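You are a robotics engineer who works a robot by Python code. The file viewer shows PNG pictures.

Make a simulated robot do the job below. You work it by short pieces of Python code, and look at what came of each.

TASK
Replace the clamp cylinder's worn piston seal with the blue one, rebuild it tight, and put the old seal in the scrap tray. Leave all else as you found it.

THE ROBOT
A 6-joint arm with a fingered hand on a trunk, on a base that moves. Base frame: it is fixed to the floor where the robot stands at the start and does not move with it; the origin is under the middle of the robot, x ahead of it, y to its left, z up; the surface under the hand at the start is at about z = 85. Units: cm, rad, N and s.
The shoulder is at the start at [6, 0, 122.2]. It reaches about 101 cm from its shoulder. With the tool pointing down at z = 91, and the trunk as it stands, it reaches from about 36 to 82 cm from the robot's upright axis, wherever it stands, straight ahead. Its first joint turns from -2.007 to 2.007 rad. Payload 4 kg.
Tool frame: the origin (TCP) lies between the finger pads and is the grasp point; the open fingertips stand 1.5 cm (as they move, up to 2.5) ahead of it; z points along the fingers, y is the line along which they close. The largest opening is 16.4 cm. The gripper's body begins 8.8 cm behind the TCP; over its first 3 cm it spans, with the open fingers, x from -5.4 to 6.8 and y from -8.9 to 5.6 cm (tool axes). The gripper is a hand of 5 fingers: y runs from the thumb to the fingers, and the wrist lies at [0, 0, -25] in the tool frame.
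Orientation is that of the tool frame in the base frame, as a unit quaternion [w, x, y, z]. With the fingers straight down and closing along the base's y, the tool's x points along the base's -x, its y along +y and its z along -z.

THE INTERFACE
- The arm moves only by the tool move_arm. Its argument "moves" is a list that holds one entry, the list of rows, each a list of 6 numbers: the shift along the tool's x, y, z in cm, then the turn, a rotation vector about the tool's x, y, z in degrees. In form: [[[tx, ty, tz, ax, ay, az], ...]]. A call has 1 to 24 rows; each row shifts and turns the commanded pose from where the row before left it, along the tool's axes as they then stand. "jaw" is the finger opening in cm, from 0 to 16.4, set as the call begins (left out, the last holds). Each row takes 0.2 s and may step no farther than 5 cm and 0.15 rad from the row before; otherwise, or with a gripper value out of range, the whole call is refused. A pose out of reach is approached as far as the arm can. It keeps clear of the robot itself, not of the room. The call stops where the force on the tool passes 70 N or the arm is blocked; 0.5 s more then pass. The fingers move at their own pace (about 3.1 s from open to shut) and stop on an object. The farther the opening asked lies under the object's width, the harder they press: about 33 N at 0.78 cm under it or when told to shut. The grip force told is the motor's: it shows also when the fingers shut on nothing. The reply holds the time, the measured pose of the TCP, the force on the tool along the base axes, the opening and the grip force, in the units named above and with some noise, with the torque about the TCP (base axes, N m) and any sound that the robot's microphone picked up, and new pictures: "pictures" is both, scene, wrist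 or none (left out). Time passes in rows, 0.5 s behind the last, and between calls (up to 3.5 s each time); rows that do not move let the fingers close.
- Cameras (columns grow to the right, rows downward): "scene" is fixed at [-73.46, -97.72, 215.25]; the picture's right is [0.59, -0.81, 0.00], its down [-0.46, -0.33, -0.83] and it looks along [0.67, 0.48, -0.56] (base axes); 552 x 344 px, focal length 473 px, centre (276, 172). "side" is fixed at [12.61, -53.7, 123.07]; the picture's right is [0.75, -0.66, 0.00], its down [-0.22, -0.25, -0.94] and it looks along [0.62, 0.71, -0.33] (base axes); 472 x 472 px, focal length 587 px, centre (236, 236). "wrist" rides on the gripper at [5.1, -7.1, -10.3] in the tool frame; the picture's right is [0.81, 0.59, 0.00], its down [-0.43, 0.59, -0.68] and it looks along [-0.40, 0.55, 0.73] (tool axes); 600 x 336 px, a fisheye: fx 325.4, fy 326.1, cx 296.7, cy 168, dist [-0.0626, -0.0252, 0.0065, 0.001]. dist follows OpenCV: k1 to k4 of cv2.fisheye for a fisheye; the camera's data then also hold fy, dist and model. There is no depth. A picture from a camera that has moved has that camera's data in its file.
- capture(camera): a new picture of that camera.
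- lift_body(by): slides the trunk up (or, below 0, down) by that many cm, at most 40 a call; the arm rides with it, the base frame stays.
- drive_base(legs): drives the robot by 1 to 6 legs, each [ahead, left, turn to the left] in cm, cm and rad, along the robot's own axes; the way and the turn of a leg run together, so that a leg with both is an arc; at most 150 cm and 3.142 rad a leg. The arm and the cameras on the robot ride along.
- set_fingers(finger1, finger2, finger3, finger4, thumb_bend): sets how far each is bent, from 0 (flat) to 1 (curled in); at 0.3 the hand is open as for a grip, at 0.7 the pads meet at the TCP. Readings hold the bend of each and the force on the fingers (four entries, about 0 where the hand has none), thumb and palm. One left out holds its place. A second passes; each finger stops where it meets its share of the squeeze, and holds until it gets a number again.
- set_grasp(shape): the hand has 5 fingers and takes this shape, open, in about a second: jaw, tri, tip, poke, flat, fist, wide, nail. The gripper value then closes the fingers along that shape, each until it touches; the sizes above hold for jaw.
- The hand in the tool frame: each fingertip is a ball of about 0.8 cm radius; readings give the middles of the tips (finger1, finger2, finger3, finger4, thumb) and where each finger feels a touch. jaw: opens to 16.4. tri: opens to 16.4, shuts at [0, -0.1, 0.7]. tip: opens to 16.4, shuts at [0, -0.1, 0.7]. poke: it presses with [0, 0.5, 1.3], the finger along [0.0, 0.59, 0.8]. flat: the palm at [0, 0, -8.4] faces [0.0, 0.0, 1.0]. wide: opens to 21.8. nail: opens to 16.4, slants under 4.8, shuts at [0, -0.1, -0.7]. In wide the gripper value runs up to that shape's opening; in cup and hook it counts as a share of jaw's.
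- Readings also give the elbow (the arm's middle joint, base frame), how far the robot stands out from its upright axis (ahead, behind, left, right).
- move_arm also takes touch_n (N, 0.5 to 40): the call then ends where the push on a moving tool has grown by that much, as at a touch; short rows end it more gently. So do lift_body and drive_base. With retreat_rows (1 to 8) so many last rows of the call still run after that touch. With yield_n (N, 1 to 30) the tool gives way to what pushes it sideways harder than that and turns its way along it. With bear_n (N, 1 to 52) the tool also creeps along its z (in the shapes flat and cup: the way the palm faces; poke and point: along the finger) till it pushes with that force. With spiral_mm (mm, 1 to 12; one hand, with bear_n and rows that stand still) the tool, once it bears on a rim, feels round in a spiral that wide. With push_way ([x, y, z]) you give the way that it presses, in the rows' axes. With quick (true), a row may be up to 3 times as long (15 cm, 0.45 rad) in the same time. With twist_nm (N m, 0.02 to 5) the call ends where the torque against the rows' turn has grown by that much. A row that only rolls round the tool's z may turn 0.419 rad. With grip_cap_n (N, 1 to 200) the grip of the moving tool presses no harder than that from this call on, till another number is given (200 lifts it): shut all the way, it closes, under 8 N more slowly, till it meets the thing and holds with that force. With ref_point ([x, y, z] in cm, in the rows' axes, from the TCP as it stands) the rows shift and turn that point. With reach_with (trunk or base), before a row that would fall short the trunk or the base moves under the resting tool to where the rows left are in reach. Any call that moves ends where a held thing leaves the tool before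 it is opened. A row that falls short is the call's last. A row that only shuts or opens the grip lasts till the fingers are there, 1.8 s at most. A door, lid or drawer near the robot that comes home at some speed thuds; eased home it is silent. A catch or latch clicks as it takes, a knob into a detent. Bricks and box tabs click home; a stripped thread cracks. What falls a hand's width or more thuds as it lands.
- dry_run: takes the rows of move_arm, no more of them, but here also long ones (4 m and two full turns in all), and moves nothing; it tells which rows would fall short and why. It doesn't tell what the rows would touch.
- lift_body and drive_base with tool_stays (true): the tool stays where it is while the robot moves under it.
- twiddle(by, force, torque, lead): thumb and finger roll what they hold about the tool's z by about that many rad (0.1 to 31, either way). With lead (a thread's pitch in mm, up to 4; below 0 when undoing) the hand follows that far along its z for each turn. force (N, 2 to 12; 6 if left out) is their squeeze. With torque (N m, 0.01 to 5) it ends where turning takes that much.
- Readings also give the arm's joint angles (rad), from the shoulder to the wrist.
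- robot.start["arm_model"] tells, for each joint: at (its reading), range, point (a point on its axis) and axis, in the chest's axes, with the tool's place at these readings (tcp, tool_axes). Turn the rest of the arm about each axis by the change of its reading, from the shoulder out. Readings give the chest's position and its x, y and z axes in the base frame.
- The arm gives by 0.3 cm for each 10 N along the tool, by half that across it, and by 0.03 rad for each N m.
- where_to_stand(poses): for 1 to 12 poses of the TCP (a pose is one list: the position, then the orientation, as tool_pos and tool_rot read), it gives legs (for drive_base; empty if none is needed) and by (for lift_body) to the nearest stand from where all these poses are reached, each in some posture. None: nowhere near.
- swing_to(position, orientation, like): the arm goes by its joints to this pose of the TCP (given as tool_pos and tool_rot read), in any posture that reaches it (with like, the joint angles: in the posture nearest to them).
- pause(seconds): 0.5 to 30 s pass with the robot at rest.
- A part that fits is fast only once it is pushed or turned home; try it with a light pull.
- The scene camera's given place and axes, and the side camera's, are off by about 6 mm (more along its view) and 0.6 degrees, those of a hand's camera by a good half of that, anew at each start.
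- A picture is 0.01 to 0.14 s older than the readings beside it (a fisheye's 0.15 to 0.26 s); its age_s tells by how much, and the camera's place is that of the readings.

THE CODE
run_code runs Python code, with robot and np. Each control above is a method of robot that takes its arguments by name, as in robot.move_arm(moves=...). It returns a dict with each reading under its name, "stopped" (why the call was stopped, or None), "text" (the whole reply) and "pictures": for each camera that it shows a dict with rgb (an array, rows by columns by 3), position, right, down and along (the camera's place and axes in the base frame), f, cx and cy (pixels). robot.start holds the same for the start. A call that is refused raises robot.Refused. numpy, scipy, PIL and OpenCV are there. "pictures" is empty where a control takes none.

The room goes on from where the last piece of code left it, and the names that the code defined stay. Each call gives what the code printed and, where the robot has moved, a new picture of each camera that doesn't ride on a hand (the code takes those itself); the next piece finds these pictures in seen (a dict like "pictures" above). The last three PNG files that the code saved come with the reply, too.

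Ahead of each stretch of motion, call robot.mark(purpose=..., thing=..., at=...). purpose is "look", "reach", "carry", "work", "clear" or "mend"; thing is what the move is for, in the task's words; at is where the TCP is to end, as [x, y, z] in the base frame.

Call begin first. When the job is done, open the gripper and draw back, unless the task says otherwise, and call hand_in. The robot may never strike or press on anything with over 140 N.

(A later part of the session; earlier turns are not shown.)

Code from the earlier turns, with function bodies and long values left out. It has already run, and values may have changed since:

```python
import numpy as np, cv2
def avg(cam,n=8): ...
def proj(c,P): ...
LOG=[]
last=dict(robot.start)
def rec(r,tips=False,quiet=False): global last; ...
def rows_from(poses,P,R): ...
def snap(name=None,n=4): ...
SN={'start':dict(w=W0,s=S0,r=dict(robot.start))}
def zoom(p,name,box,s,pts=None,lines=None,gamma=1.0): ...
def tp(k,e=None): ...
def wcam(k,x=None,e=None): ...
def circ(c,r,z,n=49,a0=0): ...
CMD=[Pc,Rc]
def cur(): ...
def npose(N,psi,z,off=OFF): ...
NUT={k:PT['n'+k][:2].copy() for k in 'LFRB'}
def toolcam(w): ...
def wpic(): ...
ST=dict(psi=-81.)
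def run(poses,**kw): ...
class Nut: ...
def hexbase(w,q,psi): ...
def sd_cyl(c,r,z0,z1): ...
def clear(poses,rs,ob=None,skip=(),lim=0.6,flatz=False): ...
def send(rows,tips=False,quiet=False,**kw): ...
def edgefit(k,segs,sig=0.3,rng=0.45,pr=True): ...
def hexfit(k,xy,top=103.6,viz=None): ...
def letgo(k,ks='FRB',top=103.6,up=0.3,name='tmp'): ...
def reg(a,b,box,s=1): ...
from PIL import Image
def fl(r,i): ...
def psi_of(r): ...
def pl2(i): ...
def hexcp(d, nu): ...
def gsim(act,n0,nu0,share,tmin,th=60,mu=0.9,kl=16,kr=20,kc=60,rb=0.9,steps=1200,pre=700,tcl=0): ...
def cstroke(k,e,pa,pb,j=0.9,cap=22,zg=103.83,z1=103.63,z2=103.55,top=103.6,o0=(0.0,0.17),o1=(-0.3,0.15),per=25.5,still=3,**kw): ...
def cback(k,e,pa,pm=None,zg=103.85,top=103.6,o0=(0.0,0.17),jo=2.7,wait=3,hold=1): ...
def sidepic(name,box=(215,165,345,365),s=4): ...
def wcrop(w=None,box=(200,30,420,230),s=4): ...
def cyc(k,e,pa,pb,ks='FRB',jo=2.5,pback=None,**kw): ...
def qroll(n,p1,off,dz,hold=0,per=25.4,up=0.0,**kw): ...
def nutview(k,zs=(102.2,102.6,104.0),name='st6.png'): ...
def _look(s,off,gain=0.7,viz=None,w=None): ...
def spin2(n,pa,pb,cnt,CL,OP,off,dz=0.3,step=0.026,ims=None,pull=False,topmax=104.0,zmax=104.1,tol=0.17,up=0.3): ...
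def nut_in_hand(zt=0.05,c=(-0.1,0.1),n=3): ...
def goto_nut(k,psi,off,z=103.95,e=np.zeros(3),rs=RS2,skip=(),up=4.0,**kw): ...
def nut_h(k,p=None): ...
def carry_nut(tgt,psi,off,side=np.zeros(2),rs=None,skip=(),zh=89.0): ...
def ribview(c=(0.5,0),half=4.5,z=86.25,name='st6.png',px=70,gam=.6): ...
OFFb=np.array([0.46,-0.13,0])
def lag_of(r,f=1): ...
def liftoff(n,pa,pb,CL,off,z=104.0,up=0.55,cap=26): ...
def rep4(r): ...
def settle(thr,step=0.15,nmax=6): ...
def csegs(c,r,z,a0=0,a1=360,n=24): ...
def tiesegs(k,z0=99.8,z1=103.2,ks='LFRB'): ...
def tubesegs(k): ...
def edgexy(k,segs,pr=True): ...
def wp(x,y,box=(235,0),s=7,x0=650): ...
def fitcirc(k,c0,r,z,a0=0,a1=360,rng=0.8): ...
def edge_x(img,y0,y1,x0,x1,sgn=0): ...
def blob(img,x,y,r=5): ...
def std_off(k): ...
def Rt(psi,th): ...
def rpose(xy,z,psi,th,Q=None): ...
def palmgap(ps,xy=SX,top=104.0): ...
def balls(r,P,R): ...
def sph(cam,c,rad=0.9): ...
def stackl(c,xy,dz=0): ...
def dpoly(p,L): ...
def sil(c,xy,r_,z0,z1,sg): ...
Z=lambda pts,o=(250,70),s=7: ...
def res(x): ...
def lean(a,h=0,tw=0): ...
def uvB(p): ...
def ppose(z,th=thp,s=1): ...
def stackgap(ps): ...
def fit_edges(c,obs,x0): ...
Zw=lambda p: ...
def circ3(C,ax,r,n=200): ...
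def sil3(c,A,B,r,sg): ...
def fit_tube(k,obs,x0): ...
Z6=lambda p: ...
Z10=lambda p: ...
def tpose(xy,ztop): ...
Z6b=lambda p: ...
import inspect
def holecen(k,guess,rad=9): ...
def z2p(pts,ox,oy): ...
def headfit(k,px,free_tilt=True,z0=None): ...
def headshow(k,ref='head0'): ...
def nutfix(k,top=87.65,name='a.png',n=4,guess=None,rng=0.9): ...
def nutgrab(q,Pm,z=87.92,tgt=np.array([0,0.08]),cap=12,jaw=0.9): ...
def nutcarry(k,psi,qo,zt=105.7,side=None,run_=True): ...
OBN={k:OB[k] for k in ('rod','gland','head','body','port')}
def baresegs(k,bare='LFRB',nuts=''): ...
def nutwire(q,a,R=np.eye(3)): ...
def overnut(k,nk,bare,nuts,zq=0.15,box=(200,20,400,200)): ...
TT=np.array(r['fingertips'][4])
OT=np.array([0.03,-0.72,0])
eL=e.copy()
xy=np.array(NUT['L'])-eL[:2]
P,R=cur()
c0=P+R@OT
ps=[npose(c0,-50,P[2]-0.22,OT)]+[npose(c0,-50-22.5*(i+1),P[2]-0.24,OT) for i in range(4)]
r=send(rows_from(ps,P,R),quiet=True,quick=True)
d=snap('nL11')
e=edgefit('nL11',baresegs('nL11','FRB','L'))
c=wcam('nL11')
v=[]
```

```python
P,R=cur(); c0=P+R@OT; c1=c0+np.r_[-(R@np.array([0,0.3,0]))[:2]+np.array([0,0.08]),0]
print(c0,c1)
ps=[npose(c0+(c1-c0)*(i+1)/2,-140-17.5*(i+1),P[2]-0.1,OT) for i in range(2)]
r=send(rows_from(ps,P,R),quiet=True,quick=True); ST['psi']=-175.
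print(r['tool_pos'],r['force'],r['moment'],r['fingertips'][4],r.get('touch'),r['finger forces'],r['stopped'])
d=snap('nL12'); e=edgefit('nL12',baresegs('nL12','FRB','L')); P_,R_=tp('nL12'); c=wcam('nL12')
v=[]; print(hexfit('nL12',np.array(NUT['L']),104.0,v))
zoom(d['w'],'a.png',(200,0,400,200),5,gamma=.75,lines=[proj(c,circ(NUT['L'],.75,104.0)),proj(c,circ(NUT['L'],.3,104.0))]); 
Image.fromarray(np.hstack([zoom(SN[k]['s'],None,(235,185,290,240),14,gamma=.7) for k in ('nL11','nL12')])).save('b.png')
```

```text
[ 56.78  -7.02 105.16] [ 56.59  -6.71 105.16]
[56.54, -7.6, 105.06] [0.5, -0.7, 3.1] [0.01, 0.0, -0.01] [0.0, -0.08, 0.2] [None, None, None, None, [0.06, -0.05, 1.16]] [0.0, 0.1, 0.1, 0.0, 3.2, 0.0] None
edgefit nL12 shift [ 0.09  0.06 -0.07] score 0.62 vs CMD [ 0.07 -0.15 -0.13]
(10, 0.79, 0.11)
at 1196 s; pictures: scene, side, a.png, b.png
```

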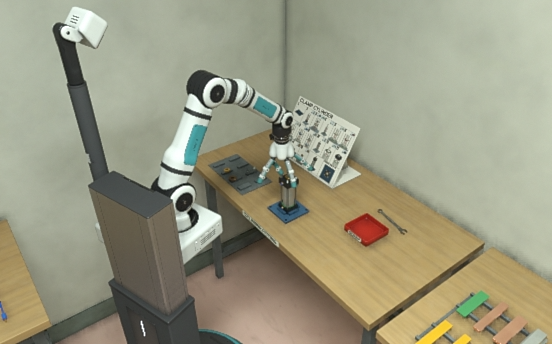

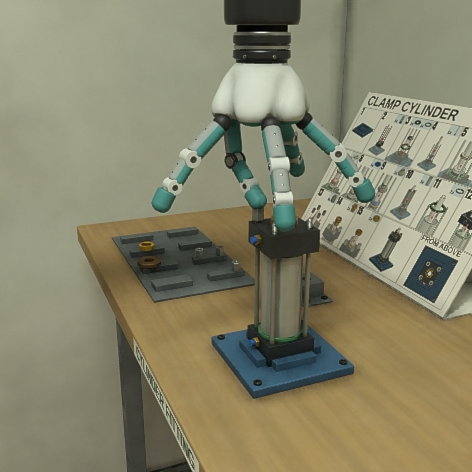

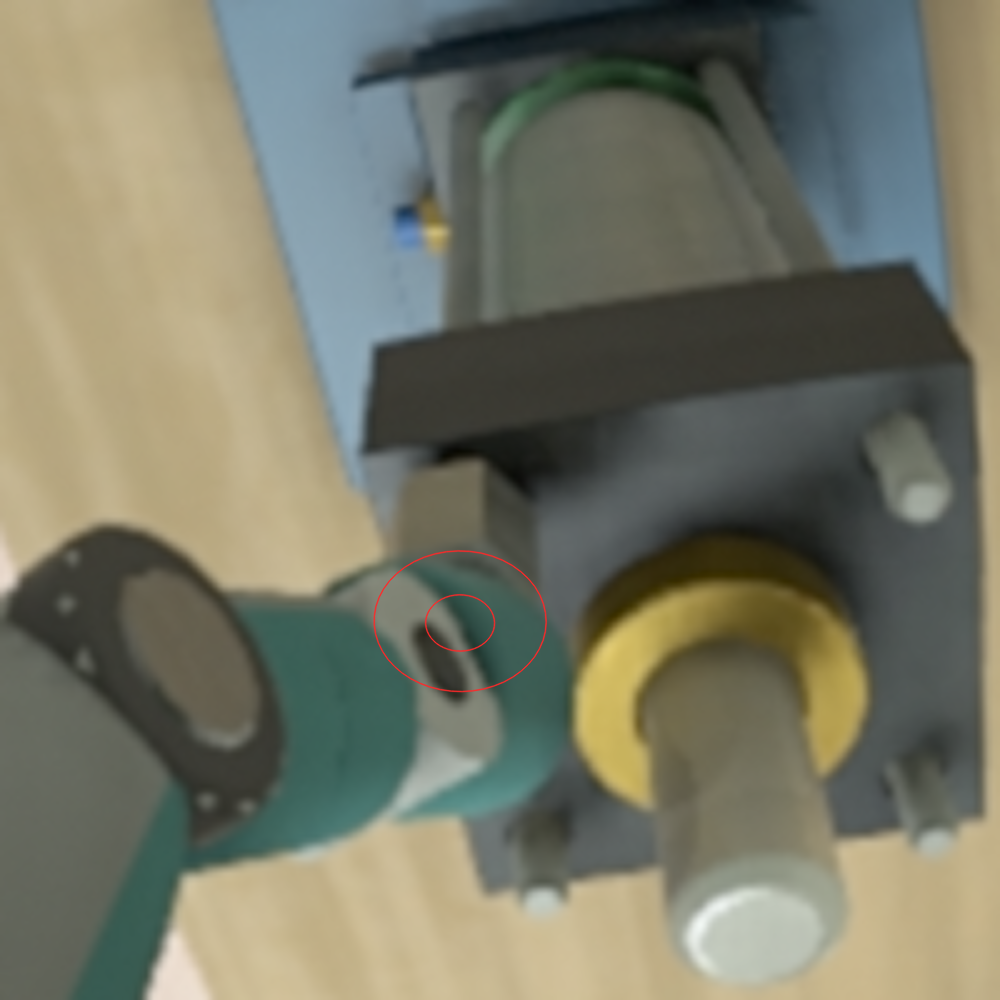

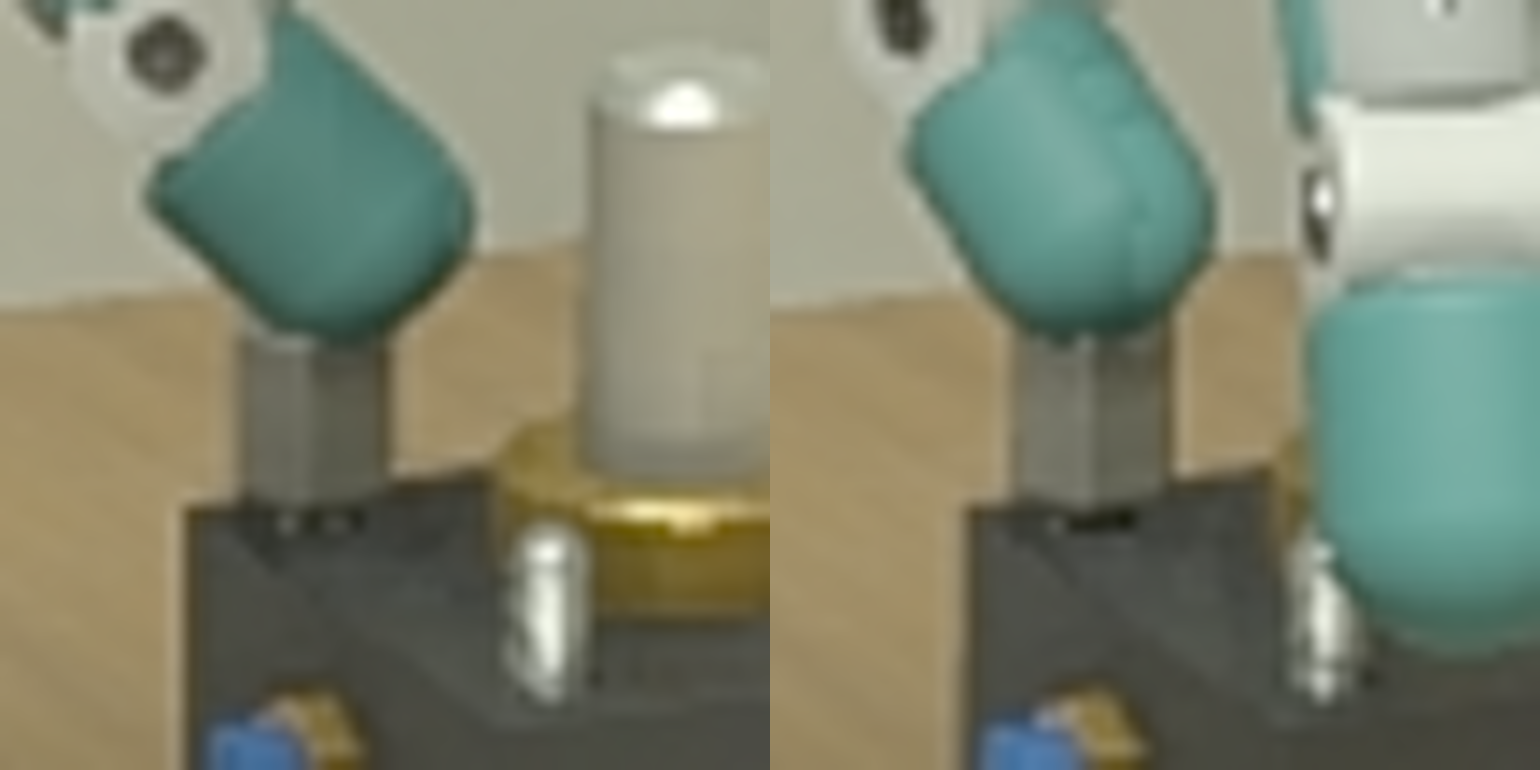

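```python
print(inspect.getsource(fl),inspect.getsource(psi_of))
def nearest(r):
    p=np.array(r['tool_pos']); 
    k=min('LFRB',key=lambda k:np.linalg.norm(p[:2]-NUT[k])); return k if np.linalg.norm(p[:2]-NUT[k])<1.5 and p[2]<105 else '-'
s_=''.join(nearest(r) for r in LOG[:620]); 
for i in range(0,620,100): print(i,s_[i:i+100])
```

```text
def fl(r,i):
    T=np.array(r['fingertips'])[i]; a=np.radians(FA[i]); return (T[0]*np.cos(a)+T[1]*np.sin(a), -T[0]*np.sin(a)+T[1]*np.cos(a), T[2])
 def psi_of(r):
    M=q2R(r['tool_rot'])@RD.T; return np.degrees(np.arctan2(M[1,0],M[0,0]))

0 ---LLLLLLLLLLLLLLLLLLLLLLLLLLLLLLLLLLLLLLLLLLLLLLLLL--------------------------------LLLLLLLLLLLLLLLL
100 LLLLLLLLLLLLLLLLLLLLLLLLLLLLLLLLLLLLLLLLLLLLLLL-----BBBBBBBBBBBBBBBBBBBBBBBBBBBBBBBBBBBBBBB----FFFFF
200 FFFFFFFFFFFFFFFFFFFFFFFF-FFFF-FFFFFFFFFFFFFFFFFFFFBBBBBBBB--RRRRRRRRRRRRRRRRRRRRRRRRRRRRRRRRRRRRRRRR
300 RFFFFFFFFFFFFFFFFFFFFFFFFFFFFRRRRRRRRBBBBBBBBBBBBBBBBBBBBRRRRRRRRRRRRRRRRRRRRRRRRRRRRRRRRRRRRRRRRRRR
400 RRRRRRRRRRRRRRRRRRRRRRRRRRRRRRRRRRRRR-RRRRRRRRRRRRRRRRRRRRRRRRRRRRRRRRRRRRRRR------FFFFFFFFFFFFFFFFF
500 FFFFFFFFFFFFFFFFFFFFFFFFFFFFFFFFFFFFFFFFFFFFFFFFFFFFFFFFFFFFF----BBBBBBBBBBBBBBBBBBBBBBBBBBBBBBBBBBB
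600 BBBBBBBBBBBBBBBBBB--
at 1196 s; pictures: none, as the robot has not moved
```

```python
for i in list(range(395,430))+list(range(486,530))+list(range(570,600)): pl2(i)
```

```text
2 P 55.69 -11.49 103.91 ps -40 F -2 2 0 Mz 0.00 g 6 (1.55 0.05 0.70|6) (11.35 0.05 -0.84|0) (1.19 0.00 0.70|5)
493 744 P 55.65 -10.96 104.03 ps 63 F -2 1 -1 Mz -0.04 g 5 (1.33 0.28 0.59|5) (11.35 0.05 -0.84|0) (1.06 0.06 0.55|4)
494 744 P 55.90 -10.95 104.11 ps 63 F -0 -1 1 Mz 0.03 g 0 (1.90 0.16 0.66|0) (11.35 0.05 -0.84|0) (1.60 -0.02 0.71|0)
495 746 P 55.80 -11.61 103.97 ps -40 F 1 -0 -0 Mz 0.02 g 0 (1.87 -0.04 0.68|0) (11.35 0.05 -0.84|0) (1.75 -0.03 0.61|0)
496 747 P 55.83 -11.55 103.89 ps -40 F -2 2 -1 Mz -0.02 g 4 (1.53 0.09 0.73|5) (11.35 0.05 -0.84|0) (1.24 -0.01 0.60|4)
497 748 P 55.81 -10.80 103.93 ps 64 F -1 -1 0 Mz -0.03 g 4 (1.46 0.26 0.72|5) (11.35 0.05 -0.84|0) (1.06 -0.02 0.46|4)
498 750 P 55.87 -10.92 103.89 ps 64 F 0 -0 0 Mz 0.02 g 1 (1.81 0.24 0.84|0) (11.35 0.05 -0.84|0) (1.06 -0.02 0.46|1)
499 750 P 55.71 -10.92 103.95 ps 63 F -0 -0 0 Mz -0.03 g 0 (1.55 0.21 0.58|0) (11.35 0.05 -0.84|0) (1.35 -0.02 0.50|0)
500 752 P 55.76 -10.77 104.01 ps 63 F -1 1 2 Mz -0.02 g 5 (1.33 -0.21 0.70|6) (11.35 0.05 -0.84|0) (1.23 0.04 0.58|4)
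501 752 P 55.84 -10.74 104.05 ps 64 F -1 1 -0 Mz 0.02 g 4 (1.33 -0.21 0.70|6) (11.35 0.05 -0.84|0) (1.23 0.04 0.58|4)
502 753 P 55.81 -10.92 104.27 ps 64 F -0 -0 -0 Mz 0.04 g 0 (1.80 -0.09 0.78|0) (11.35 0.05 -0.84|0) (1.51 0.05 0.60|1)
503 755 P 56.10 -11.76 103.93 ps -40 F -1 -0 0 Mz 0.00 g 0 (1.80 -0.09 0.78|0) (11.35 0.05 -0.84|0) (1.61 0.04 0.58|0)
504 755 P 55.74 -11.43 103.88 ps -40 F 0 0 0 Mz 0.02 g 0 (1.80 -0.09 0.78|0) (11.35 0.05 -0.84|0) (1.61 0.04 0.58|0)
505 756 P 55.55 -11.45 104.17 ps -40 F -1 3 1 Mz 0.01 g 4 (1.42 0.02 0.68|5) (11.35 0.05 -0.84|0) (1.19 0.03 0.69|2)
506 758 P 55.79 -10.92 104.17 ps 64 F 0 0 -0 Mz -0.02 g 4 (1.35 0.41 0.65|4) (11.35 0.05 -0.84|0) (1.15 0.04 0.59|3)
507 759 P 55.84 -10.96 104.21 ps 64 F 0 -0 -0 Mz 0.01 g 0 (1.74 0.10 0.73|0) (11.35 0.05 -0.84|0) (1.52 0.00 0.69|0)
508 760 P 55.62 -11.60 104.11 ps -40 F -0 1 0 Mz 0.00 g 0 (1.90 -0.01 0.72|0) (11.35 0.05 -0.84|0) (1.52 0.00 0.69|0)
509 762 P 55.64 -11.54 104.22 ps -40 F -0 3 1 Mz 0.01 g 3 (1.59 -0.02 0.80|4) (11.35 0.05 -0.84|0) (1.17 0.02 0.56|2)
510 763 P 55.86 -10.97 104.09 ps 64 F -2 0 0 Mz -0.04 g 3 (1.41 0.31 0.79|4) (11.35 0.05 -0.84|0) (1.10 0.04 0.50|2)
511 764 P 55.90 -11.02 104.11 ps 64 F -0 0 -1 Mz 0.02 g 0 (1.79 0.05 0.77|0) (11.35 0.05 -0.84|0) (1.60 0.02 0.56|0)
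512 766 P 55.64 -11.63 104.09 ps -40 F 0 -0 -0 Mz 0.01 g 0 (1.85 -0.05 0.71|0) (11.35 0.05 -0.84|0) (1.60 0.02 0.56|0)
513 767 P 55.60 -11.50 104.13 ps -40 F 0 3 1 Mz 0.00 g 3 (1.50 0.03 0.81|4) (11.35 0.05 -0.84|0) (1.25 -0.05 0.63|2)
514 768 P 55.68 -10.93 104.10 ps 64 F -0 -0 1 Mz 0.00 g 2 (1.49 0.35 0.69|3) (11.35 0.05 -0.84|0) (1.25 -0.05 0.63|2)
515 769 P 55.71 -10.95 104.12 ps 64 F -0 -1 0 Mz -0.01 g 0 (1.83 0.00 0.74|0) (11.35 0.05 -0.84|0) (1.73 -0.07 0.65|0)
516 771 P 55.73 -11.52 104.15 ps -40 F -0 -0 1 Mz 0.05 g 0 (1.80 0.02 0.75|0) (11.35 0.05 -0.84|0) (1.62 -0.03 0.73|0)
517 772 P 55.77 -11.53 104.10 ps -40 F -1 2 1 Mz 0.02 g 4 (1.45 -0.07 0.74|6) (11.35 0.05 -0.84|0) (1.21 0.06 0.53|3)
518 773 P 55.78 -10.83 104.13 ps 64 F -1 -2 1 Mz -0.01 g 4 (1.46 0.20 0.87|4) (11.35 0.05 -0.84|0) (1.21 0.06 0.53|3)
519 775 P 55.80 -10.83 104.14 ps 64 F -1 1 0 Mz -0.02 g 0 (1.74 0.13 0.83|1) (11.35 0.05 -0.84|0) (1.43 -0.04 0.60|0)
520 776 P 55.75 -11.77 104.11 ps -40 F -0 1 0 Mz -0.05 g 0 (1.74 0.13 0.83|0) (11.35 0.05 -0.84|0) (1.43 -0.04 0.60|0)
521 777 P 55.78 -11.59 104.11 ps -40 F 0 2 -0 Mz -0.01 g 3 (1.57 -0.01 0.81|4) (11.35 0.05 -0.84|0) (1.24 -0.03 0.59|2)
522 779 P 55.82 -10.92 104.10 ps 64 F -2 1 1 Mz 0.00 g 3 (1.50 0.14 0.64|4) (11.35 0.05 -0.84|0) (1.24 -0.03 0.59|2)
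523 780 P 55.86 -10.96 104.11 ps 64 F 1 1 0 Mz 0.00 g 0 (1.81 0.08 0.76|0) (11.35 0.05 -0.84|0) (1.69 0.02 0.64|0)
524 781 P 55.68 -11.70 104.28 ps -47 F -0 0 -0 Mz 0.01 g 0 (1.96 0.01 0.71|0) (11.35 0.05 -0.84|0) (1.69 0.02 0.64|0)
525 782 P 55.79 -11.53 104.39 ps -47 F -1 2 1 Mz -0.02 g 4 (1.55 0.09 0.70|6) (11.35 0.05 -0.84|0) (1.10 0.03 0.67|4)
526 784 P 55.78 -10.91 104.48 ps 66 F -1 1 1 Mz -0.01 g 4 (1.57 0.24 0.73|5) (11.35 0.05 -0.84|0) (1.10 0.03 0.67|4)
527 785 P 55.82 -10.92 104.49 ps 66 F 1 1 -0 Mz 0.02 g 0 (1.97 0.07 0.65|0) (11.35 0.05 -0.84|0) (1.67 -0.08 0.65|0)
528 786 P 55.77 -11.64 104.51 ps -47 F 0 -0 0 Mz 0.01 g 0 (1.97 0.07 0.65|0) (11.35 0.05 -0.84|0) (1.67 -0.08 0.65|0)
529 787 P 55.78 -11.48 104.36 ps -47 F 1 2 0 Mz -0.03 g 5 (1.42 0.13 0.67|6) (11.35 0.05 -0.84|0) (1.26 -0.02 0.55|4)
570 847 P 60.80 -7.94 104.25 ps 133 F 1 -0 0 Mz 0.02 g 0 (1.80 0.11 0.77|0) (11.35 0.05 -0.84|0) (1.60 0.03 0.71|0)
571 848 P 60.89 -8.02 104.17 ps 133 F -0 -2 -0 Mz 0.00 g 4 (1.36 0.19 0.70|5) (11.35 0.05 -0.84|0) (1.29 0.01 0.67|4)
572 850 P 60.93 -8.74 104.31 ps -114 F -0 1 1 Mz 0.00 g 5 (1.30 0.05 0.76|5) (11.35 0.05 -0.84|0) (1.35 0.06 0.57|4)
573 851 P 60.86 -8.77 104.35 ps -114 F 0 0 0 Mz -0.01 g 0 (1.85 -0.01 0.64|0) (11.35 0.05 -0.84|0) (1.78 0.00 0.61|0)
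574 852 P 60.81 -7.97 104.31 ps 133 F 0 -1 0 Mz -0.04 g 0 (1.85 -0.01 0.64|0) (11.35 0.05 -0.84|0) (1.59 -0.03 0.61|0)
575 853 P 60.78 -8.04 104.41 ps 133 F 1 -2 1 Mz 0.01 g 5 (1.50 0.08 0.66|6) (11.35 0.05 -0.84|0) (1.15 -0.01 0.72|4)
576 855 P 60.80 -8.82 104.31 ps -114 F 2 1 0 Mz 0.00 g 4 (1.38 0.16 0.65|5) (11.35 0.05 -0.84|0) (1.38 -0.04 0.71|2)
577 856 P 60.74 -8.74 104.27 ps -114 F -0 1 0 Mz 0.03 g 0 (1.84 0.12 0.69|0) (11.35 0.05 -0.84|0) (1.67 0.05 0.60|0)
578 857 P 60.83 -8.13 104.16 ps 133 F 0 0 0 Mz 0.00 g 0 (1.87 -0.04 0.73|0) (11.35 0.05 -0.84|0) (1.67 0.05 0.60|0)
579 858 P 60.89 -8.25 104.31 ps 133 F 0 -3 1 Mz 0.02 g 5 (1.36 0.06 0.73|6) (11.35 0.05 -0.84|0) (1.15 0.03 0.63|5)
580 860 P 60.81 -8.66 104.25 ps -114 F 3 1 -0 Mz -0.01 g 5 (1.26 0.21 0.59|6) (11.35 0.05 -0.84|0) (1.15 0.03 0.63|4)
581 861 P 60.72 -8.67 104.50 ps -114 F 0 0 0 Mz 0.00 g 0 (1.81 0.29 0.62|0) (11.35 0.05 -0.84|0) (1.31 0.03 0.58|0)
582 863 P 60.72 -8.09 104.13 ps 133 F -0 0 -0 Mz 0.01 g 0 (1.77 0.05 0.66|0) (11.35 0.05 -0.84|0) (1.55 0.02 0.68|0)
583 864 P 60.76 -8.10 104.11 ps 133 F 1 -0 0 Mz -0.02 g 6 (1.42 0.20 0.73|5) (11.35 0.05 -0.84|0) (1.15 -0.06 0.61|5)
584 865 P 60.81 -8.68 104.43 ps -114 F 2 1 0 Mz -0.03 g 5 (1.37 0.07 0.81|6) (11.35 0.05 -0.84|0) (1.15 -0.06 0.61|4)
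585 866 P 60.77 -8.73 104.46 ps -114 F 0 1 -0 Mz -0.01 g 0 (1.81 0.11 0.65|0) (11.35 0.05 -0.84|0) (1.64 -0.02 0.66|0)
586 868 P 60.82 -8.15 104.22 ps 133 F 0 -0 -0 Mz 0.00 g 0 (1.81 0.11 0.65|0) (11.35 0.05 -0.84|0) (1.75 -0.06 0.64|0)
587 869 P 60.86 -8.20 104.32 ps 133 F 2 -2 0 Mz 0.00 g 5 (1.46 0.08 0.76|6) (11.35 0.05 -0.84|0) (1.24 0.00 0.67|4)
588 870 P 60.86 -8.65 104.47 ps -114 F -1 3 1 Mz -0.02 g 5 (1.46 0.08 0.76|5) (11.35 0.05 -0.84|0) (1.24 0.00 0.67|6)
589 871 P 60.80 -8.58 104.38 ps -114 F 1 0 0 Mz 0.01 g 0 (1.80 0.04 0.70|0) (11.35 0.05 -0.84|0) (1.67 -0.02 0.65|0)
590 872 P 60.78 -8.10 104.36 ps 133 F -0 -0 1 Mz 0.00 g 0 (1.79 0.07 0.76|0) (11.35 0.05 -0.84|0) (1.57 0.00 0.75|0)
591 874 P 60.82 -8.13 104.35 ps 133 F 2 -2 1 Mz 0.00 g 6 (1.40 0.04 0.83|6) (11.35 0.05 -0.84|0) (1.16 -0.02 0.61|6)
592 875 P 60.71 -8.76 104.39 ps -114 F -1 2 0 Mz -0.04 g 6 (1.36 0.17 0.77|5) (11.35 0.05 -0.84|0) (1.16 -0.02 0.61|6)
593 876 P 60.76 -8.82 104.41 ps -114 F 1 -1 0 Mz 0.01 g 0 (1.77 0.19 0.84|0) (11.35 0.05 -0.84|0) (1.55 0.01 0.63|0)
594 878 P 60.64 -7.98 104.46 ps 133 F -0 0 -0 Mz 0.02 g 0 (1.82 -0.07 0.74|0) (11.35 0.05 -0.84|0) (1.55 0.01 0.63|0)
595 879 P 60.56 -8.15 104.31 ps 133 F -0 -3 0 Mz 0.01 g 4 (1.42 0.08 0.85|6) (11.35 0.05 -0.84|0) (1.24 -0.07 0.70|4)
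596 880 P 60.81 -8.74 104.38 ps -114 F 2 0 0 Mz -0.01 g 4 (1.38 0.30 0.72|6) (11.35 0.05 -0.84|0) (1.10 0.04 0.61|4)
597 881 P 60.69 -8.68 104.40 ps -114 F 0 0 -1 Mz -0.03 g 0 (1.85 0.09 0.69|0) (11.35 0.05 -0.84|0) (1.65 0.04 0.71|0)
598 883 P 60.68 -7.91 104.42 ps 133 F -0 0 -0 Mz 0.00 g 0 (1.67 0.04 0.60|0) (11.35 0.05 -0.84|0) (1.61 -0.01 0.74|0)
599 884 P 60.85 -8.15 104.40 ps 133 F -0 -2 1 Mz -0.01 g 5 (1.36 0.11 0.85|6) (11.35 0.05 -0.84|0) (1.12 0.04 0.73|4)
at 1196 s; pictures: none, as the robot has not moved
```

```python
for i in list(range(365,385))+list(range(430,460)): pl2(i)
OBL=dict(OBN); 
for k in 'LFRB': OBL['n'+k]=sd_cyl(NUT[k],0.75,102.2,103.7)
def pairpose(k,psi,z,off): return npose(NUT[k],psi,z,off)
import io,contextlib
def qclear(ps,rs,skip):
    with contextlib.redirect_stdout(io.StringIO()): return clear(ps,rs,ob=OBL,skip=skip)
for z in (104.45,104.1):
  for nm,rs,off,lst in (('T+2',[11.7,1.82,11.4,11.5,1.62],OFFb,(-18,-24,-30,-130,-137,-143)),('T+3',[11.7,11.4,1.82,11.5,1.62],np.array([-.46,-.13,0]),(-160,-165,-170,-175,-268,-273,-282))):
    print(z,nm,[(p,qclear([pairpose('L',p,z,off)],rs,('nL','tL'))) for p in lst])
```

```text
365 578 P 59.39 -11.87 104.05 ps -95 F 2 -2 0 Mz 0.03 g 1 (11.42 0.14 -0.94|0) (2.02 0.06 0.67|1) (1.58 -0.03 0.69|1)
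366 579 P 59.52 -12.08 104.04 ps -95 F 1 -3 0 Mz -0.02 g 1 (11.42 0.14 -0.94|0) (1.72 0.19 0.83|2) (1.50 0.01 0.70|0)
367 580 P 59.09 -12.74 104.17 ps 4 F 2 1 -0 Mz 0.00 g 2 (11.42 0.14 -0.94|0) (1.72 0.19 0.83|3) (1.19 0.01 0.54|1)
368 581 P 59.04 -12.73 104.19 ps 4 F 1 1 -0 Mz -0.02 g 0 (11.42 0.14 -0.94|0) (1.80 0.15 0.67|1) (1.56 -0.06 0.61|0)
369 584 P 59.52 -12.02 104.10 ps -95 F 1 0 1 Mz -0.01 g 0 (11.42 0.14 -0.94|0) (1.85 0.01 0.60|0) (1.56 -0.06 0.61|0)
370 585 P 59.50 -12.09 104.01 ps -95 F 1 -1 2 Mz 0.03 g 3 (11.42 0.14 -0.94|0) (1.52 -0.20 0.85|4) (1.19 -0.07 0.63|2)
371 586 P 59.11 -12.68 104.15 ps 4 F 1 2 -1 Mz -0.02 g 3 (11.42 0.14 -0.94|0) (1.58 0.06 0.95|4) (1.24 0.03 0.79|2)
372 587 P 59.11 -12.62 104.13 ps 4 F 1 0 1 Mz 0.00 g 0 (11.42 0.14 -0.94|0) (1.88 -0.00 0.65|0) (1.74 0.05 0.69|0)
373 589 P 59.50 -11.88 104.20 ps -95 F -0 -0 0 Mz 0.01 g 1 (11.42 0.14 -0.94|0) (1.88 -0.00 0.65|0) (1.60 -0.03 0.59|1)
374 590 P 59.63 -11.88 104.07 ps -95 F 2 -1 2 Mz -0.01 g 2 (11.42 0.14 -0.94|0) (1.51 -0.16 0.88|3) (1.34 -0.05 0.71|1)
375 591 P 59.10 -12.66 104.03 ps 4 F 0 0 1 Mz 0.00 g 3 (11.42 0.14 -0.94|0) (1.58 -0.06 0.90|3) (1.10 -0.02 0.46|2)
376 592 P 59.10 -12.68 104.03 ps 4 F 0 -0 1 Mz -0.03 g 0 (11.42 0.14 -0.94|0) (1.80 -0.05 0.71|0) (1.60 -0.08 0.72|0)
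377 594 P 59.49 -12.14 103.99 ps -96 F 1 0 0 Mz 0.00 g 0 (11.42 0.14 -0.94|0) (1.80 -0.05 0.71|0) (1.60 -0.08 0.72|0)
378 595 P 59.52 -12.13 104.01 ps -95 F 1 -2 0 Mz -0.02 g 3 (11.42 0.14 -0.94|0) (1.69 0.07 0.87|4) (1.22 -0.01 0.57|2)
379 596 P 59.21 -12.71 104.02 ps 4 F 2 1 -0 Mz 0.05 g 1 (11.42 0.14 -0.94|0) (1.50 0.07 0.85|2) (1.40 0.04 0.81|0)
380 597 P 59.13 -12.81 103.99 ps 4 F 0 -1 -0 Mz 0.00 g 0 (11.42 0.14 -0.94|0) (1.84 0.08 0.64|0) (1.74 -0.05 0.77|0)
381 599 P 59.47 -11.91 104.13 ps -95 F 1 0 -0 Mz -0.02 g 1 (11.42 0.14 -0.94|0) (1.82 -0.01 0.69|1) (1.74 -0.05 0.77|0)
382 600 P 59.44 -12.17 104.08 ps -95 F 1 -1 2 Mz 0.01 g 4 (11.42 0.14 -0.94|0) (1.57 0.01 0.78|5) (1.23 0.01 0.75|4)
383 602 P 59.32 -12.76 104.23 ps 4 F 2 -2 1 Mz -0.02 g 5 (11.42 0.14 -0.94|0) (1.53 0.05 0.77|4) (1.15 0.01 0.81|6)
384 603 P 59.30 -12.68 104.08 ps 4 F 0 1 0 Mz -0.02 g 0 (11.42 0.14 -0.94|0) (1.89 -0.07 0.64|0) (1.72 -0.06 0.63|0)
430 658 P 59.19 -13.01 104.70 ps 2 F 1 2 1 Mz 0.03 g 1 (11.42 0.14 -0.94|0) (1.53 0.01 0.79|2) (1.48 -0.02 0.67|0)
431 659 P 59.52 -12.80 104.41 ps -92 F -1 0 0 Mz 0.01 g 0 (11.42 0.14 -0.94|0) (1.90 -0.06 0.54|0) (1.62 -0.01 0.64|0)
432 660 P 59.47 -12.85 104.41 ps -92 F -1 -2 -0 Mz -0.02 g 6 (11.42 0.14 -0.94|0) (1.20 -0.10 0.65|6) (1.02 -0.08 0.61|6)
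433 662 P 59.19 -12.92 104.29 ps 2 F 2 1 -0 Mz -0.04 g 1 (11.42 0.14 -0.94|0) (0.52 0.10 0.35|2) (0.97 0.08 0.73|0)
434 663 P 59.08 -12.90 104.23 ps 2 F -1 -1 1 Mz 0.03 g 0 (11.42 0.14 -0.94|0) (2.30 -0.10 0.59|0) (1.55 -0.06 0.69|0)
435 664 P 59.16 -12.87 104.35 ps 2 F 2 2 2 Mz -0.01 g 6 (11.42 0.14 -0.94|0) (1.57 -0.02 0.78|6) (1.00 0.02 0.68|4)
436 665 P 59.07 -12.99 104.42 ps 2 F 2 1 -1 Mz -0.01 g 4 (11.42 0.14 -0.94|0) (1.57 -0.02 0.78|6) (1.00 0.02 0.68|4)
437 666 P 59.25 -12.73 105.02 ps 2 F 1 2 3 Mz 0.01 g 2 (11.42 0.14 -0.94|0) (1.06 -0.03 0.60|3) (1.27 -0.07 0.80|0)
438 668 P 59.27 -12.86 104.83 ps 2 F -0 -0 0 Mz 0.01 g 0 (11.42 0.14 -0.94|0) (2.09 0.03 0.69|0) (1.59 -0.01 0.66|0)
439 668 P 59.19 -12.68 104.41 ps -8 F -0 -0 -0 Mz 0.02 g 0 (11.42 0.14 -0.94|0) (2.09 0.02 0.82|0) (1.59 -0.01 0.66|0)
440 670 P 59.61 -12.43 104.13 ps -90 F 0 -0 -0 Mz 0.02 g 0 (11.42 0.14 -0.94|0) (2.09 0.02 0.82|0) (1.59 -0.01 0.66|0)
441 671 P 59.40 -12.59 104.13 ps -90 F -2 -2 -0 Mz -0.03 g 6 (11.42 0.14 -0.94|0) (1.48 -0.04 0.69|6) (1.02 -0.01 0.45|8)
442 672 P 59.29 -12.63 104.09 ps 2 F 1 -2 0 Mz 0.03 g 6 (11.42 0.14 -0.94|0) (1.38 -0.15 0.63|5) (0.62 0.03 0.34|7)
443 673 P 59.11 -12.49 104.08 ps 2 F 0 0 0 Mz 0.03 g 0 (11.42 0.14 -0.94|0) (2.06 0.08 0.69|0) (1.38 0.05 0.63|0)
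444 675 P 59.56 -12.23 104.17 ps -90 F 0 1 -0 Mz 0.05 g 0 (11.42 0.14 -0.94|0) (1.97 0.03 0.74|0) (1.56 -0.04 0.72|0)
445 676 P 59.41 -12.34 104.25 ps -90 F -2 -2 0 Mz -0.01 g 7 (11.42 0.14 -0.94|0) (1.54 -0.13 0.76|6) (0.86 -0.02 0.54|7)
446 678 P 59.10 -12.49 104.12 ps -1 F 1 -1 0 Mz 0.02 g 0 (11.42 0.14 -0.94|0) (-0.06 0.39 0.08|0) (1.23 -0.01 0.73|0)
447 679 P 59.07 -12.56 104.06 ps -1 F 0 0 -1 Mz 0.00 g 0 (11.42 0.14 -0.94|0) (2.76 0.24 0.95|0) (1.62 0.01 0.57|0)
448 679 P 59.23 -12.72 104.10 ps -1 F 1 0 0 Mz 0.02 g 0 (11.42 0.14 -0.94|0) (2.10 0.09 0.58|0) (1.62 0.01 0.57|0)
449 681 P 59.27 -12.69 104.04 ps -1 F 2 1 2 Mz -0.02 g 5 (11.42 0.14 -0.94|0) (1.48 -0.17 1.00|6) (0.95 -0.04 0.71|5)
450 682 P 59.28 -12.84 104.36 ps -1 F 2 1 -1 Mz 0.03 g 4 (11.42 0.14 -0.94|0) (1.26 -0.17 0.89|5) (1.12 0.00 0.62|3)
451 683 P 59.24 -12.89 104.38 ps -1 F 0 0 -0 Mz 0.00 g 0 (11.42 0.14 -0.94|0) (1.98 0.04 0.76|0) (1.56 -0.03 0.70|0)
452 684 P 59.42 -11.78 104.16 ps -90 F 1 -0 -1 Mz 0.02 g 1 (11.42 0.14 -0.94|0) (2.14 0.02 0.69|1) (1.56 -0.03 0.70|0)
453 685 P 59.43 -11.86 104.36 ps -90 F 2 -1 2 Mz -0.01 g 3 (11.42 0.14 -0.94|0) (1.80 -0.04 0.87|4) (1.01 0.04 0.68|1)
454 686 P 59.06 -12.72 104.05 ps -2 F 2 -0 -0 Mz 0.02 g 1 (11.42 0.14 -0.94|0) (1.74 0.07 0.89|2) (1.07 -0.05 0.66|1)
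455 688 P 59.07 -12.74 104.07 ps -2 F -1 1 1 Mz 0.00 g 0 (11.42 0.14 -0.94|0) (2.07 -0.07 0.62|0) (1.67 -0.03 0.75|0)
456 689 P 59.31 -11.83 104.16 ps -90 F 0 -1 -1 Mz -0.01 g 1 (11.42 0.14 -0.94|0) (2.07 -0.07 0.62|0) (1.67 -0.03 0.75|0)
457 690 P 59.52 -12.06 104.21 ps -90 F 2 -1 1 Mz -0.03 g 5 (11.42 0.14 -0.94|0) (1.69 0.02 0.97|6) (1.15 0.05 0.63|3)
458 691 P 59.20 -12.73 104.25 ps -2 F 1 1 0 Mz -0.01 g 3 (11.42 0.14 -0.94|0) (1.43 0.20 1.01|4) (1.08 0.01 0.87|2)
459 692 P 59.23 -12.62 104.33 ps -2 F 1 -1 -2 Mz -0.01 g 3 (11.42 0.14 -0.94|0) (1.43 0.26 0.93|3) (0.81 -0.02 0.65|2)
104.45 T+2 [(-18, -0.22), (-24, -0.15), (-30, -0.05), (-130, 0.01), (-137, -0.14), (-143, -0.22)]
104.45 T+3 [(-160, -0.25), (-165, -0.2), (-170, -0.12), (-175, -0.02), (-268, 0.13), (-273, 0.02), (-282, -0.15)]
104.1 T+2 [(-18, -0.54), (-24, -0.43), (-30, -0.28), (-130, -0.2), (-137, -0.4), (-143, -0.54)]
104.1 T+3 [(-160, -0.59), (-165, -0.51), (-170, -0.38), (-175, -0.23), (-268, -0.05), (-273, -0.19), (-282, -0.42)]
at 1196 s; pictures: none, as the robot has not moved
```

```python
CLc={'finger3':0.742,'thumb_bend':0.688}; OPc={'finger3':0.649,'thumb_bend':0.66}; OFc=np.array([-0.45,-0.08,0])
nL=Nut('L',top=104.0); nL.d={-175:np.array([-0.07,0.15])}
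robot.mark(purpose='work',thing='left tie-rod nut',at=[float(NUT['L'][0]),float(NUT['L'][1]),104.4])
P,R=cur(); Pn,Rn=npose(nL.at(-175),-175,105.85,OFc)
r=run([(P+[0,0,0.5],R),(Pn,Rn)],quiet=True,grip_cap_n=20)
r=rec(robot.set_fingers(finger1=.05,finger2=.1,finger4=.05,**OPc),quiet=True); print(r['fingertips'])
r=send([[0]*6]*4,quiet=True); print(r['fingertips'])
d=snap('nL13'); e=edgefit('nL13',baresegs('nL13','FRB','L')); print(nut_h('L',d['s']),nL.look(OFc,0.7))
zoom(d['w'],'a.png',(200,0,400,200),5,gamma=.75)
```

```text
[[10.88, -3.67, -0.87], [6.68, 9.18, -0.8], [-4.36, 6.25, 0.75], [-11.07, -3.56, -1.0], [-0.03, -1.58, 0.6]]
[[10.88, -3.67, -0.87], [6.68, 9.18, -0.8], [-1.96, 2.69, 0.9], [-11.07, -3.56, -1.0], [-0.03, -1.6, 0.64]]
edgefit nL13 shift [-0.04 -0.01 -0.07] score 0.66 vs CMD [-0.1  -0.21 -0.24]
(102.6, 104.58) [-0.23 -0.05]
at 1200 s; pictures: scene, side, a.png
```

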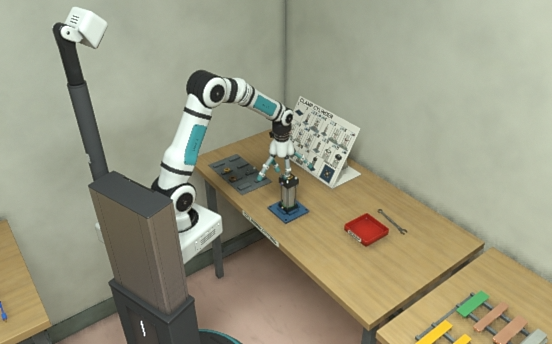

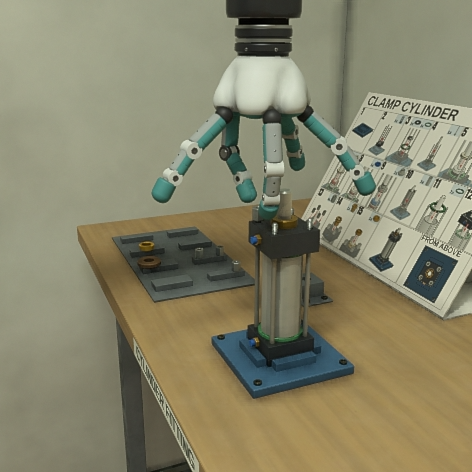

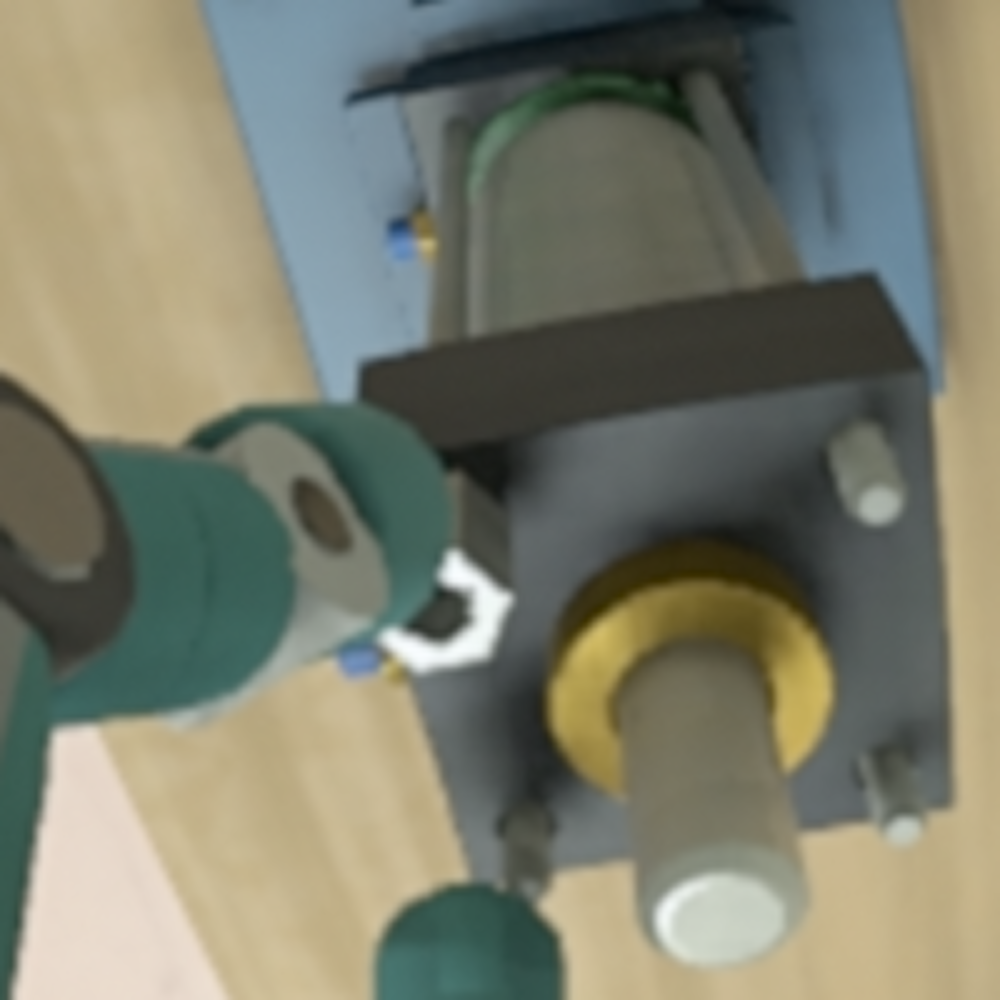

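```python
P,R=cur(); nL.zb=-0.15
ps=[npose(nL.at(-175),-175,105.8,OFc),npose(nL.at(-175),-174,105.5,OFc),npose(nL.at(-175),-168,104.9,OFc),npose(nL.at(-175),-160,104.45-nL.zb,OFc)]
r=run(ps,quiet=True); ST['psi']=-160.; pl2(len(LOG)-1)
def spin3(n,pa,pb,cnt,CL,OP,off,dz=0.45,step=0.03,ims=None,tol=0.17,zmin=104.1):
    f=[j for j in(1,2) if 'finger%d'%(j+1) in CL][0]
    for i in range(cnt):
        d=lambda:max(dz,zmin-n.top)
        if abs(ST['psi']-pa)>1: qroll(n,pa,off,d())
        w=wpic(); q0=n.look(off,0.6,None,w)
        hb=lambda w,q:None if q is None else round(float(hexbase(w,np.r_[q,CMD[0][2]+n.zb-n.top],ST['psi'])[0]))
        a0=hb(w,q0)
        if q0 is not None and np.linalg.norm(q0-off[:2])>tol:
            n.look(off,0.75); qroll(n,pa,off,d()); print('   corrected',q0.round(2),n.look(off,0.3))
        r0=rec(robot.set_fingers(**CL),quiet=True); w0=wpic()
        n.top=max(103.6,n.top-step); r=qroll(n,pb,off,d()); n.cnt=getattr(n,'cnt',0)+1; w1=wpic()
        lag=fl(r,f)[1]
        r2=rec(robot.set_fingers(**OP),quiet=True); w2=wpic(); q1=n.look(off,0.6,None,w2); a1=hb(w2,q1)
        if ims is not None: ims.append(np.hstack([zoom(x,None,(245,95,335,185),3,gamma=.7) for x in (w,w0,w1,w2)]))
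        print(n.k,n.cnt,'t',r['time_s'],'F0',r0['force'],'F',r['force'],'Mz',r['moment'][2],'ff',r['finger forces'][f],r['finger forces'][4],'rho %.2f %.2f lag %.2f'%(fl(r,f)[0],fl(r,4)[0],lag),'hex',a0,a1,'q',None if q0 is None else q0.round(2),None if q1 is None else q1.round(2),'open',r2['finger forces'][f],r2['finger forces'][4],r['stopped'] or '',r.get('heard') or '')
        if r['stopped'] or abs(r['force'][2])>9 or np.hypot(*r['force'][:2])>5.5 or min(fl(r,f)[0],fl(r,4)[0])<0.75: return 'stop'
ims=[]; spin3(nL,-160,-272,2,CLc,OPc,OFc,ims=ims)
Image.fromarray(np.vstack(ims)).save('a.png'); s_=avg('side',8); print(nut_h('L',s_),last['joint angles']); zoom(s_,'b.png',(235,185,320,250),12,gamma=.7)
```

```text
782 1201 P 57.20 -7.04 104.26 ps -160 F -1 0 1 Mz -0.02 g 0 (11.35 -0.01 -0.80|0) (2.05 0.00 0.56|1) (1.60 -0.03 0.64|0)
   corrected [-0.48 -0.26] [-0.45 -0.08]
L 1 t 1204.7 F0 [0.3, 0.6, 1.4] F [0.2, 0.8, 0.3] Mz 0.02 ff 2.7 3.6 rho 1.37 1.26 lag -0.09 hex 13 60 q [-0.48 -0.26] [-0.42 -0.23] open 0.0 0.0  
L 2 t 1211.4 F0 [-0.6, -1.6, 3.1] F [-0.7, -1.1, 0.4] Mz 0.06 ff 3.0 1.9 rho 1.30 1.33 lag -0.24 hex 60 11 q [-0.5   0.07] [-0.52 -0.11] open 0.0 0.0  
(102.6, 104.58) [0.152, 0.419, 0.0, 1.859, 0.005, 0.864, 3.012]
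at 1213 s; pictures: scene, side, a.png, b.png
```

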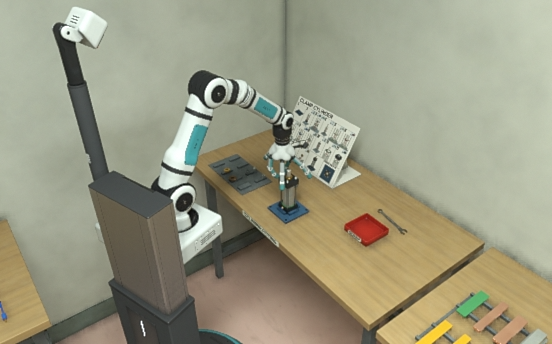

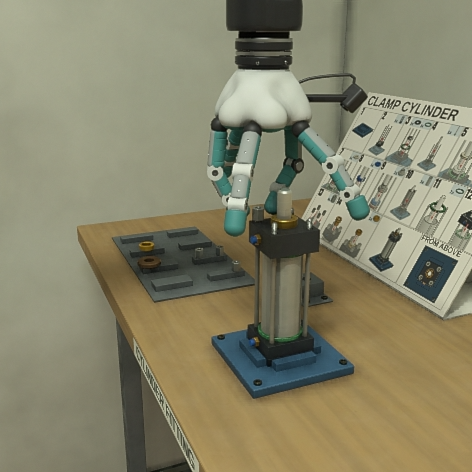

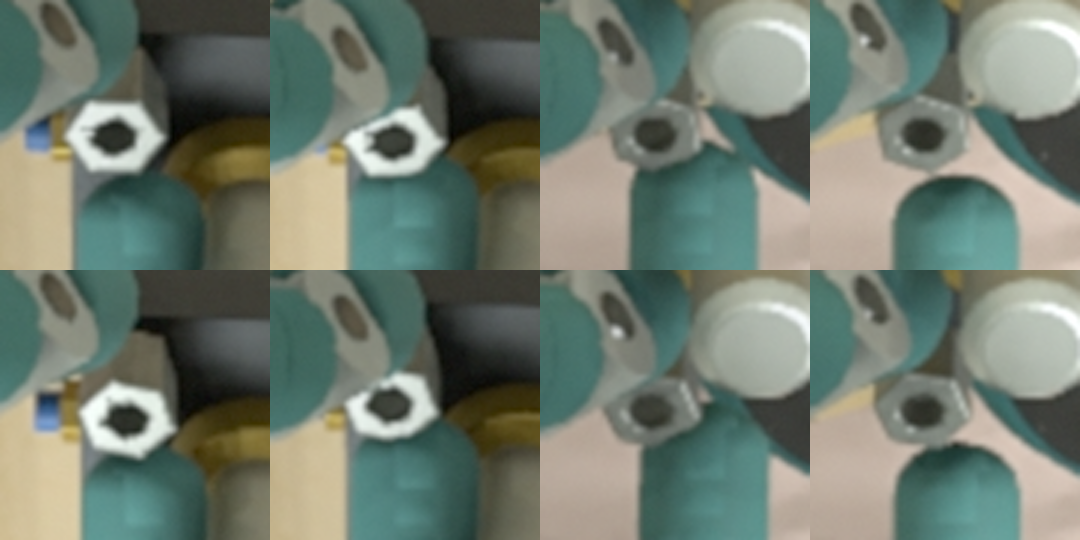

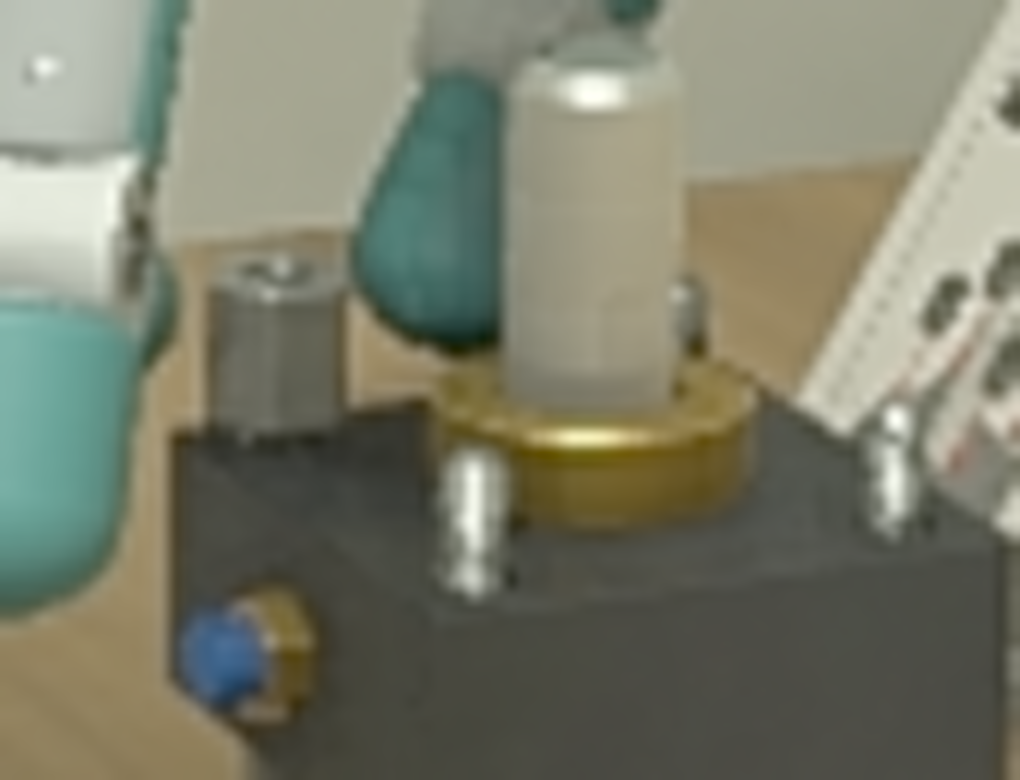

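```python
d=snap('nL14',16)
ims=[zoom(SN[k]['s'],None,(245,198,272,230),28,gamma=.7) for k in ('nL9','nL14')]
for im in ims:
    for y in range(0,32,2): cv2.line(im,(0,y*28),(25,y*28),(255,0,0),1)
    for y in (208,221): cv2.line(im,(0,(y-198)*28),(756,(y-198)*28),(255,0,0),1)
Image.fromarray(np.hstack(ims)).save('a.png')
print([k for k in SN.keys()][:120])
```

```text
['start', 'h1', 'nL1', 'nL2', 'nL3', 'nL3b', 'nL4', 'nL5', 'nL6', 'a0', 'a1', 'a2', 'a3', 'b0', 'b1', 'b2', 'b3', 'b4', 'c0', 'c1', 'c2', 'c3', 'c4', 'c5', 'd0', 'd1', 'd2', 'd3', 'g0', 'g1', 'g2', 'g3', 'g4', 'g5', 'g6', 'g7', 'g8', 'g9', 'w0', 'w1', 'w2', 'e0', 'e1', 'e2', 'n0', 'B1', 'B2', 'B3', 'B4', 'B5', 'B6', 'T0', 'T1', 'F0', 'tF0', 'tF1', 'tF2', 'tF3', 'tF4', 'tF5', 'tF6', 'tF7', 'tF8', 'tF9', 'tF10', 'tF11', 'tF12', 'tB0', 'tB1', 'tB2', 'R0', 'R1', 'R2', 'R3', 'R4', 'R5', 'R6', 'R7', 'R8', 'R9', 'R10', 'R11', 'R12', 'R13', 'R14', 'tmp', 'R15', 'R16', 'R17', 'F1', 'F2', 'F3', 'F4', 'F5', 'F6', 'F7', 'head0', 'head1', 'head2', 'head3', 'tube0', 'tube1', 'tube2', 'tube3', 'tube4', 'tube5', 'tube6', 'rod0', 'stack', 'rod1', 'rod2', 'rod3', 'rod4', 'rod5', 'std0', 'std1', 'std2', 'std3', 'sl0', 'sl1']
at 1213 s; pictures: a.png
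```

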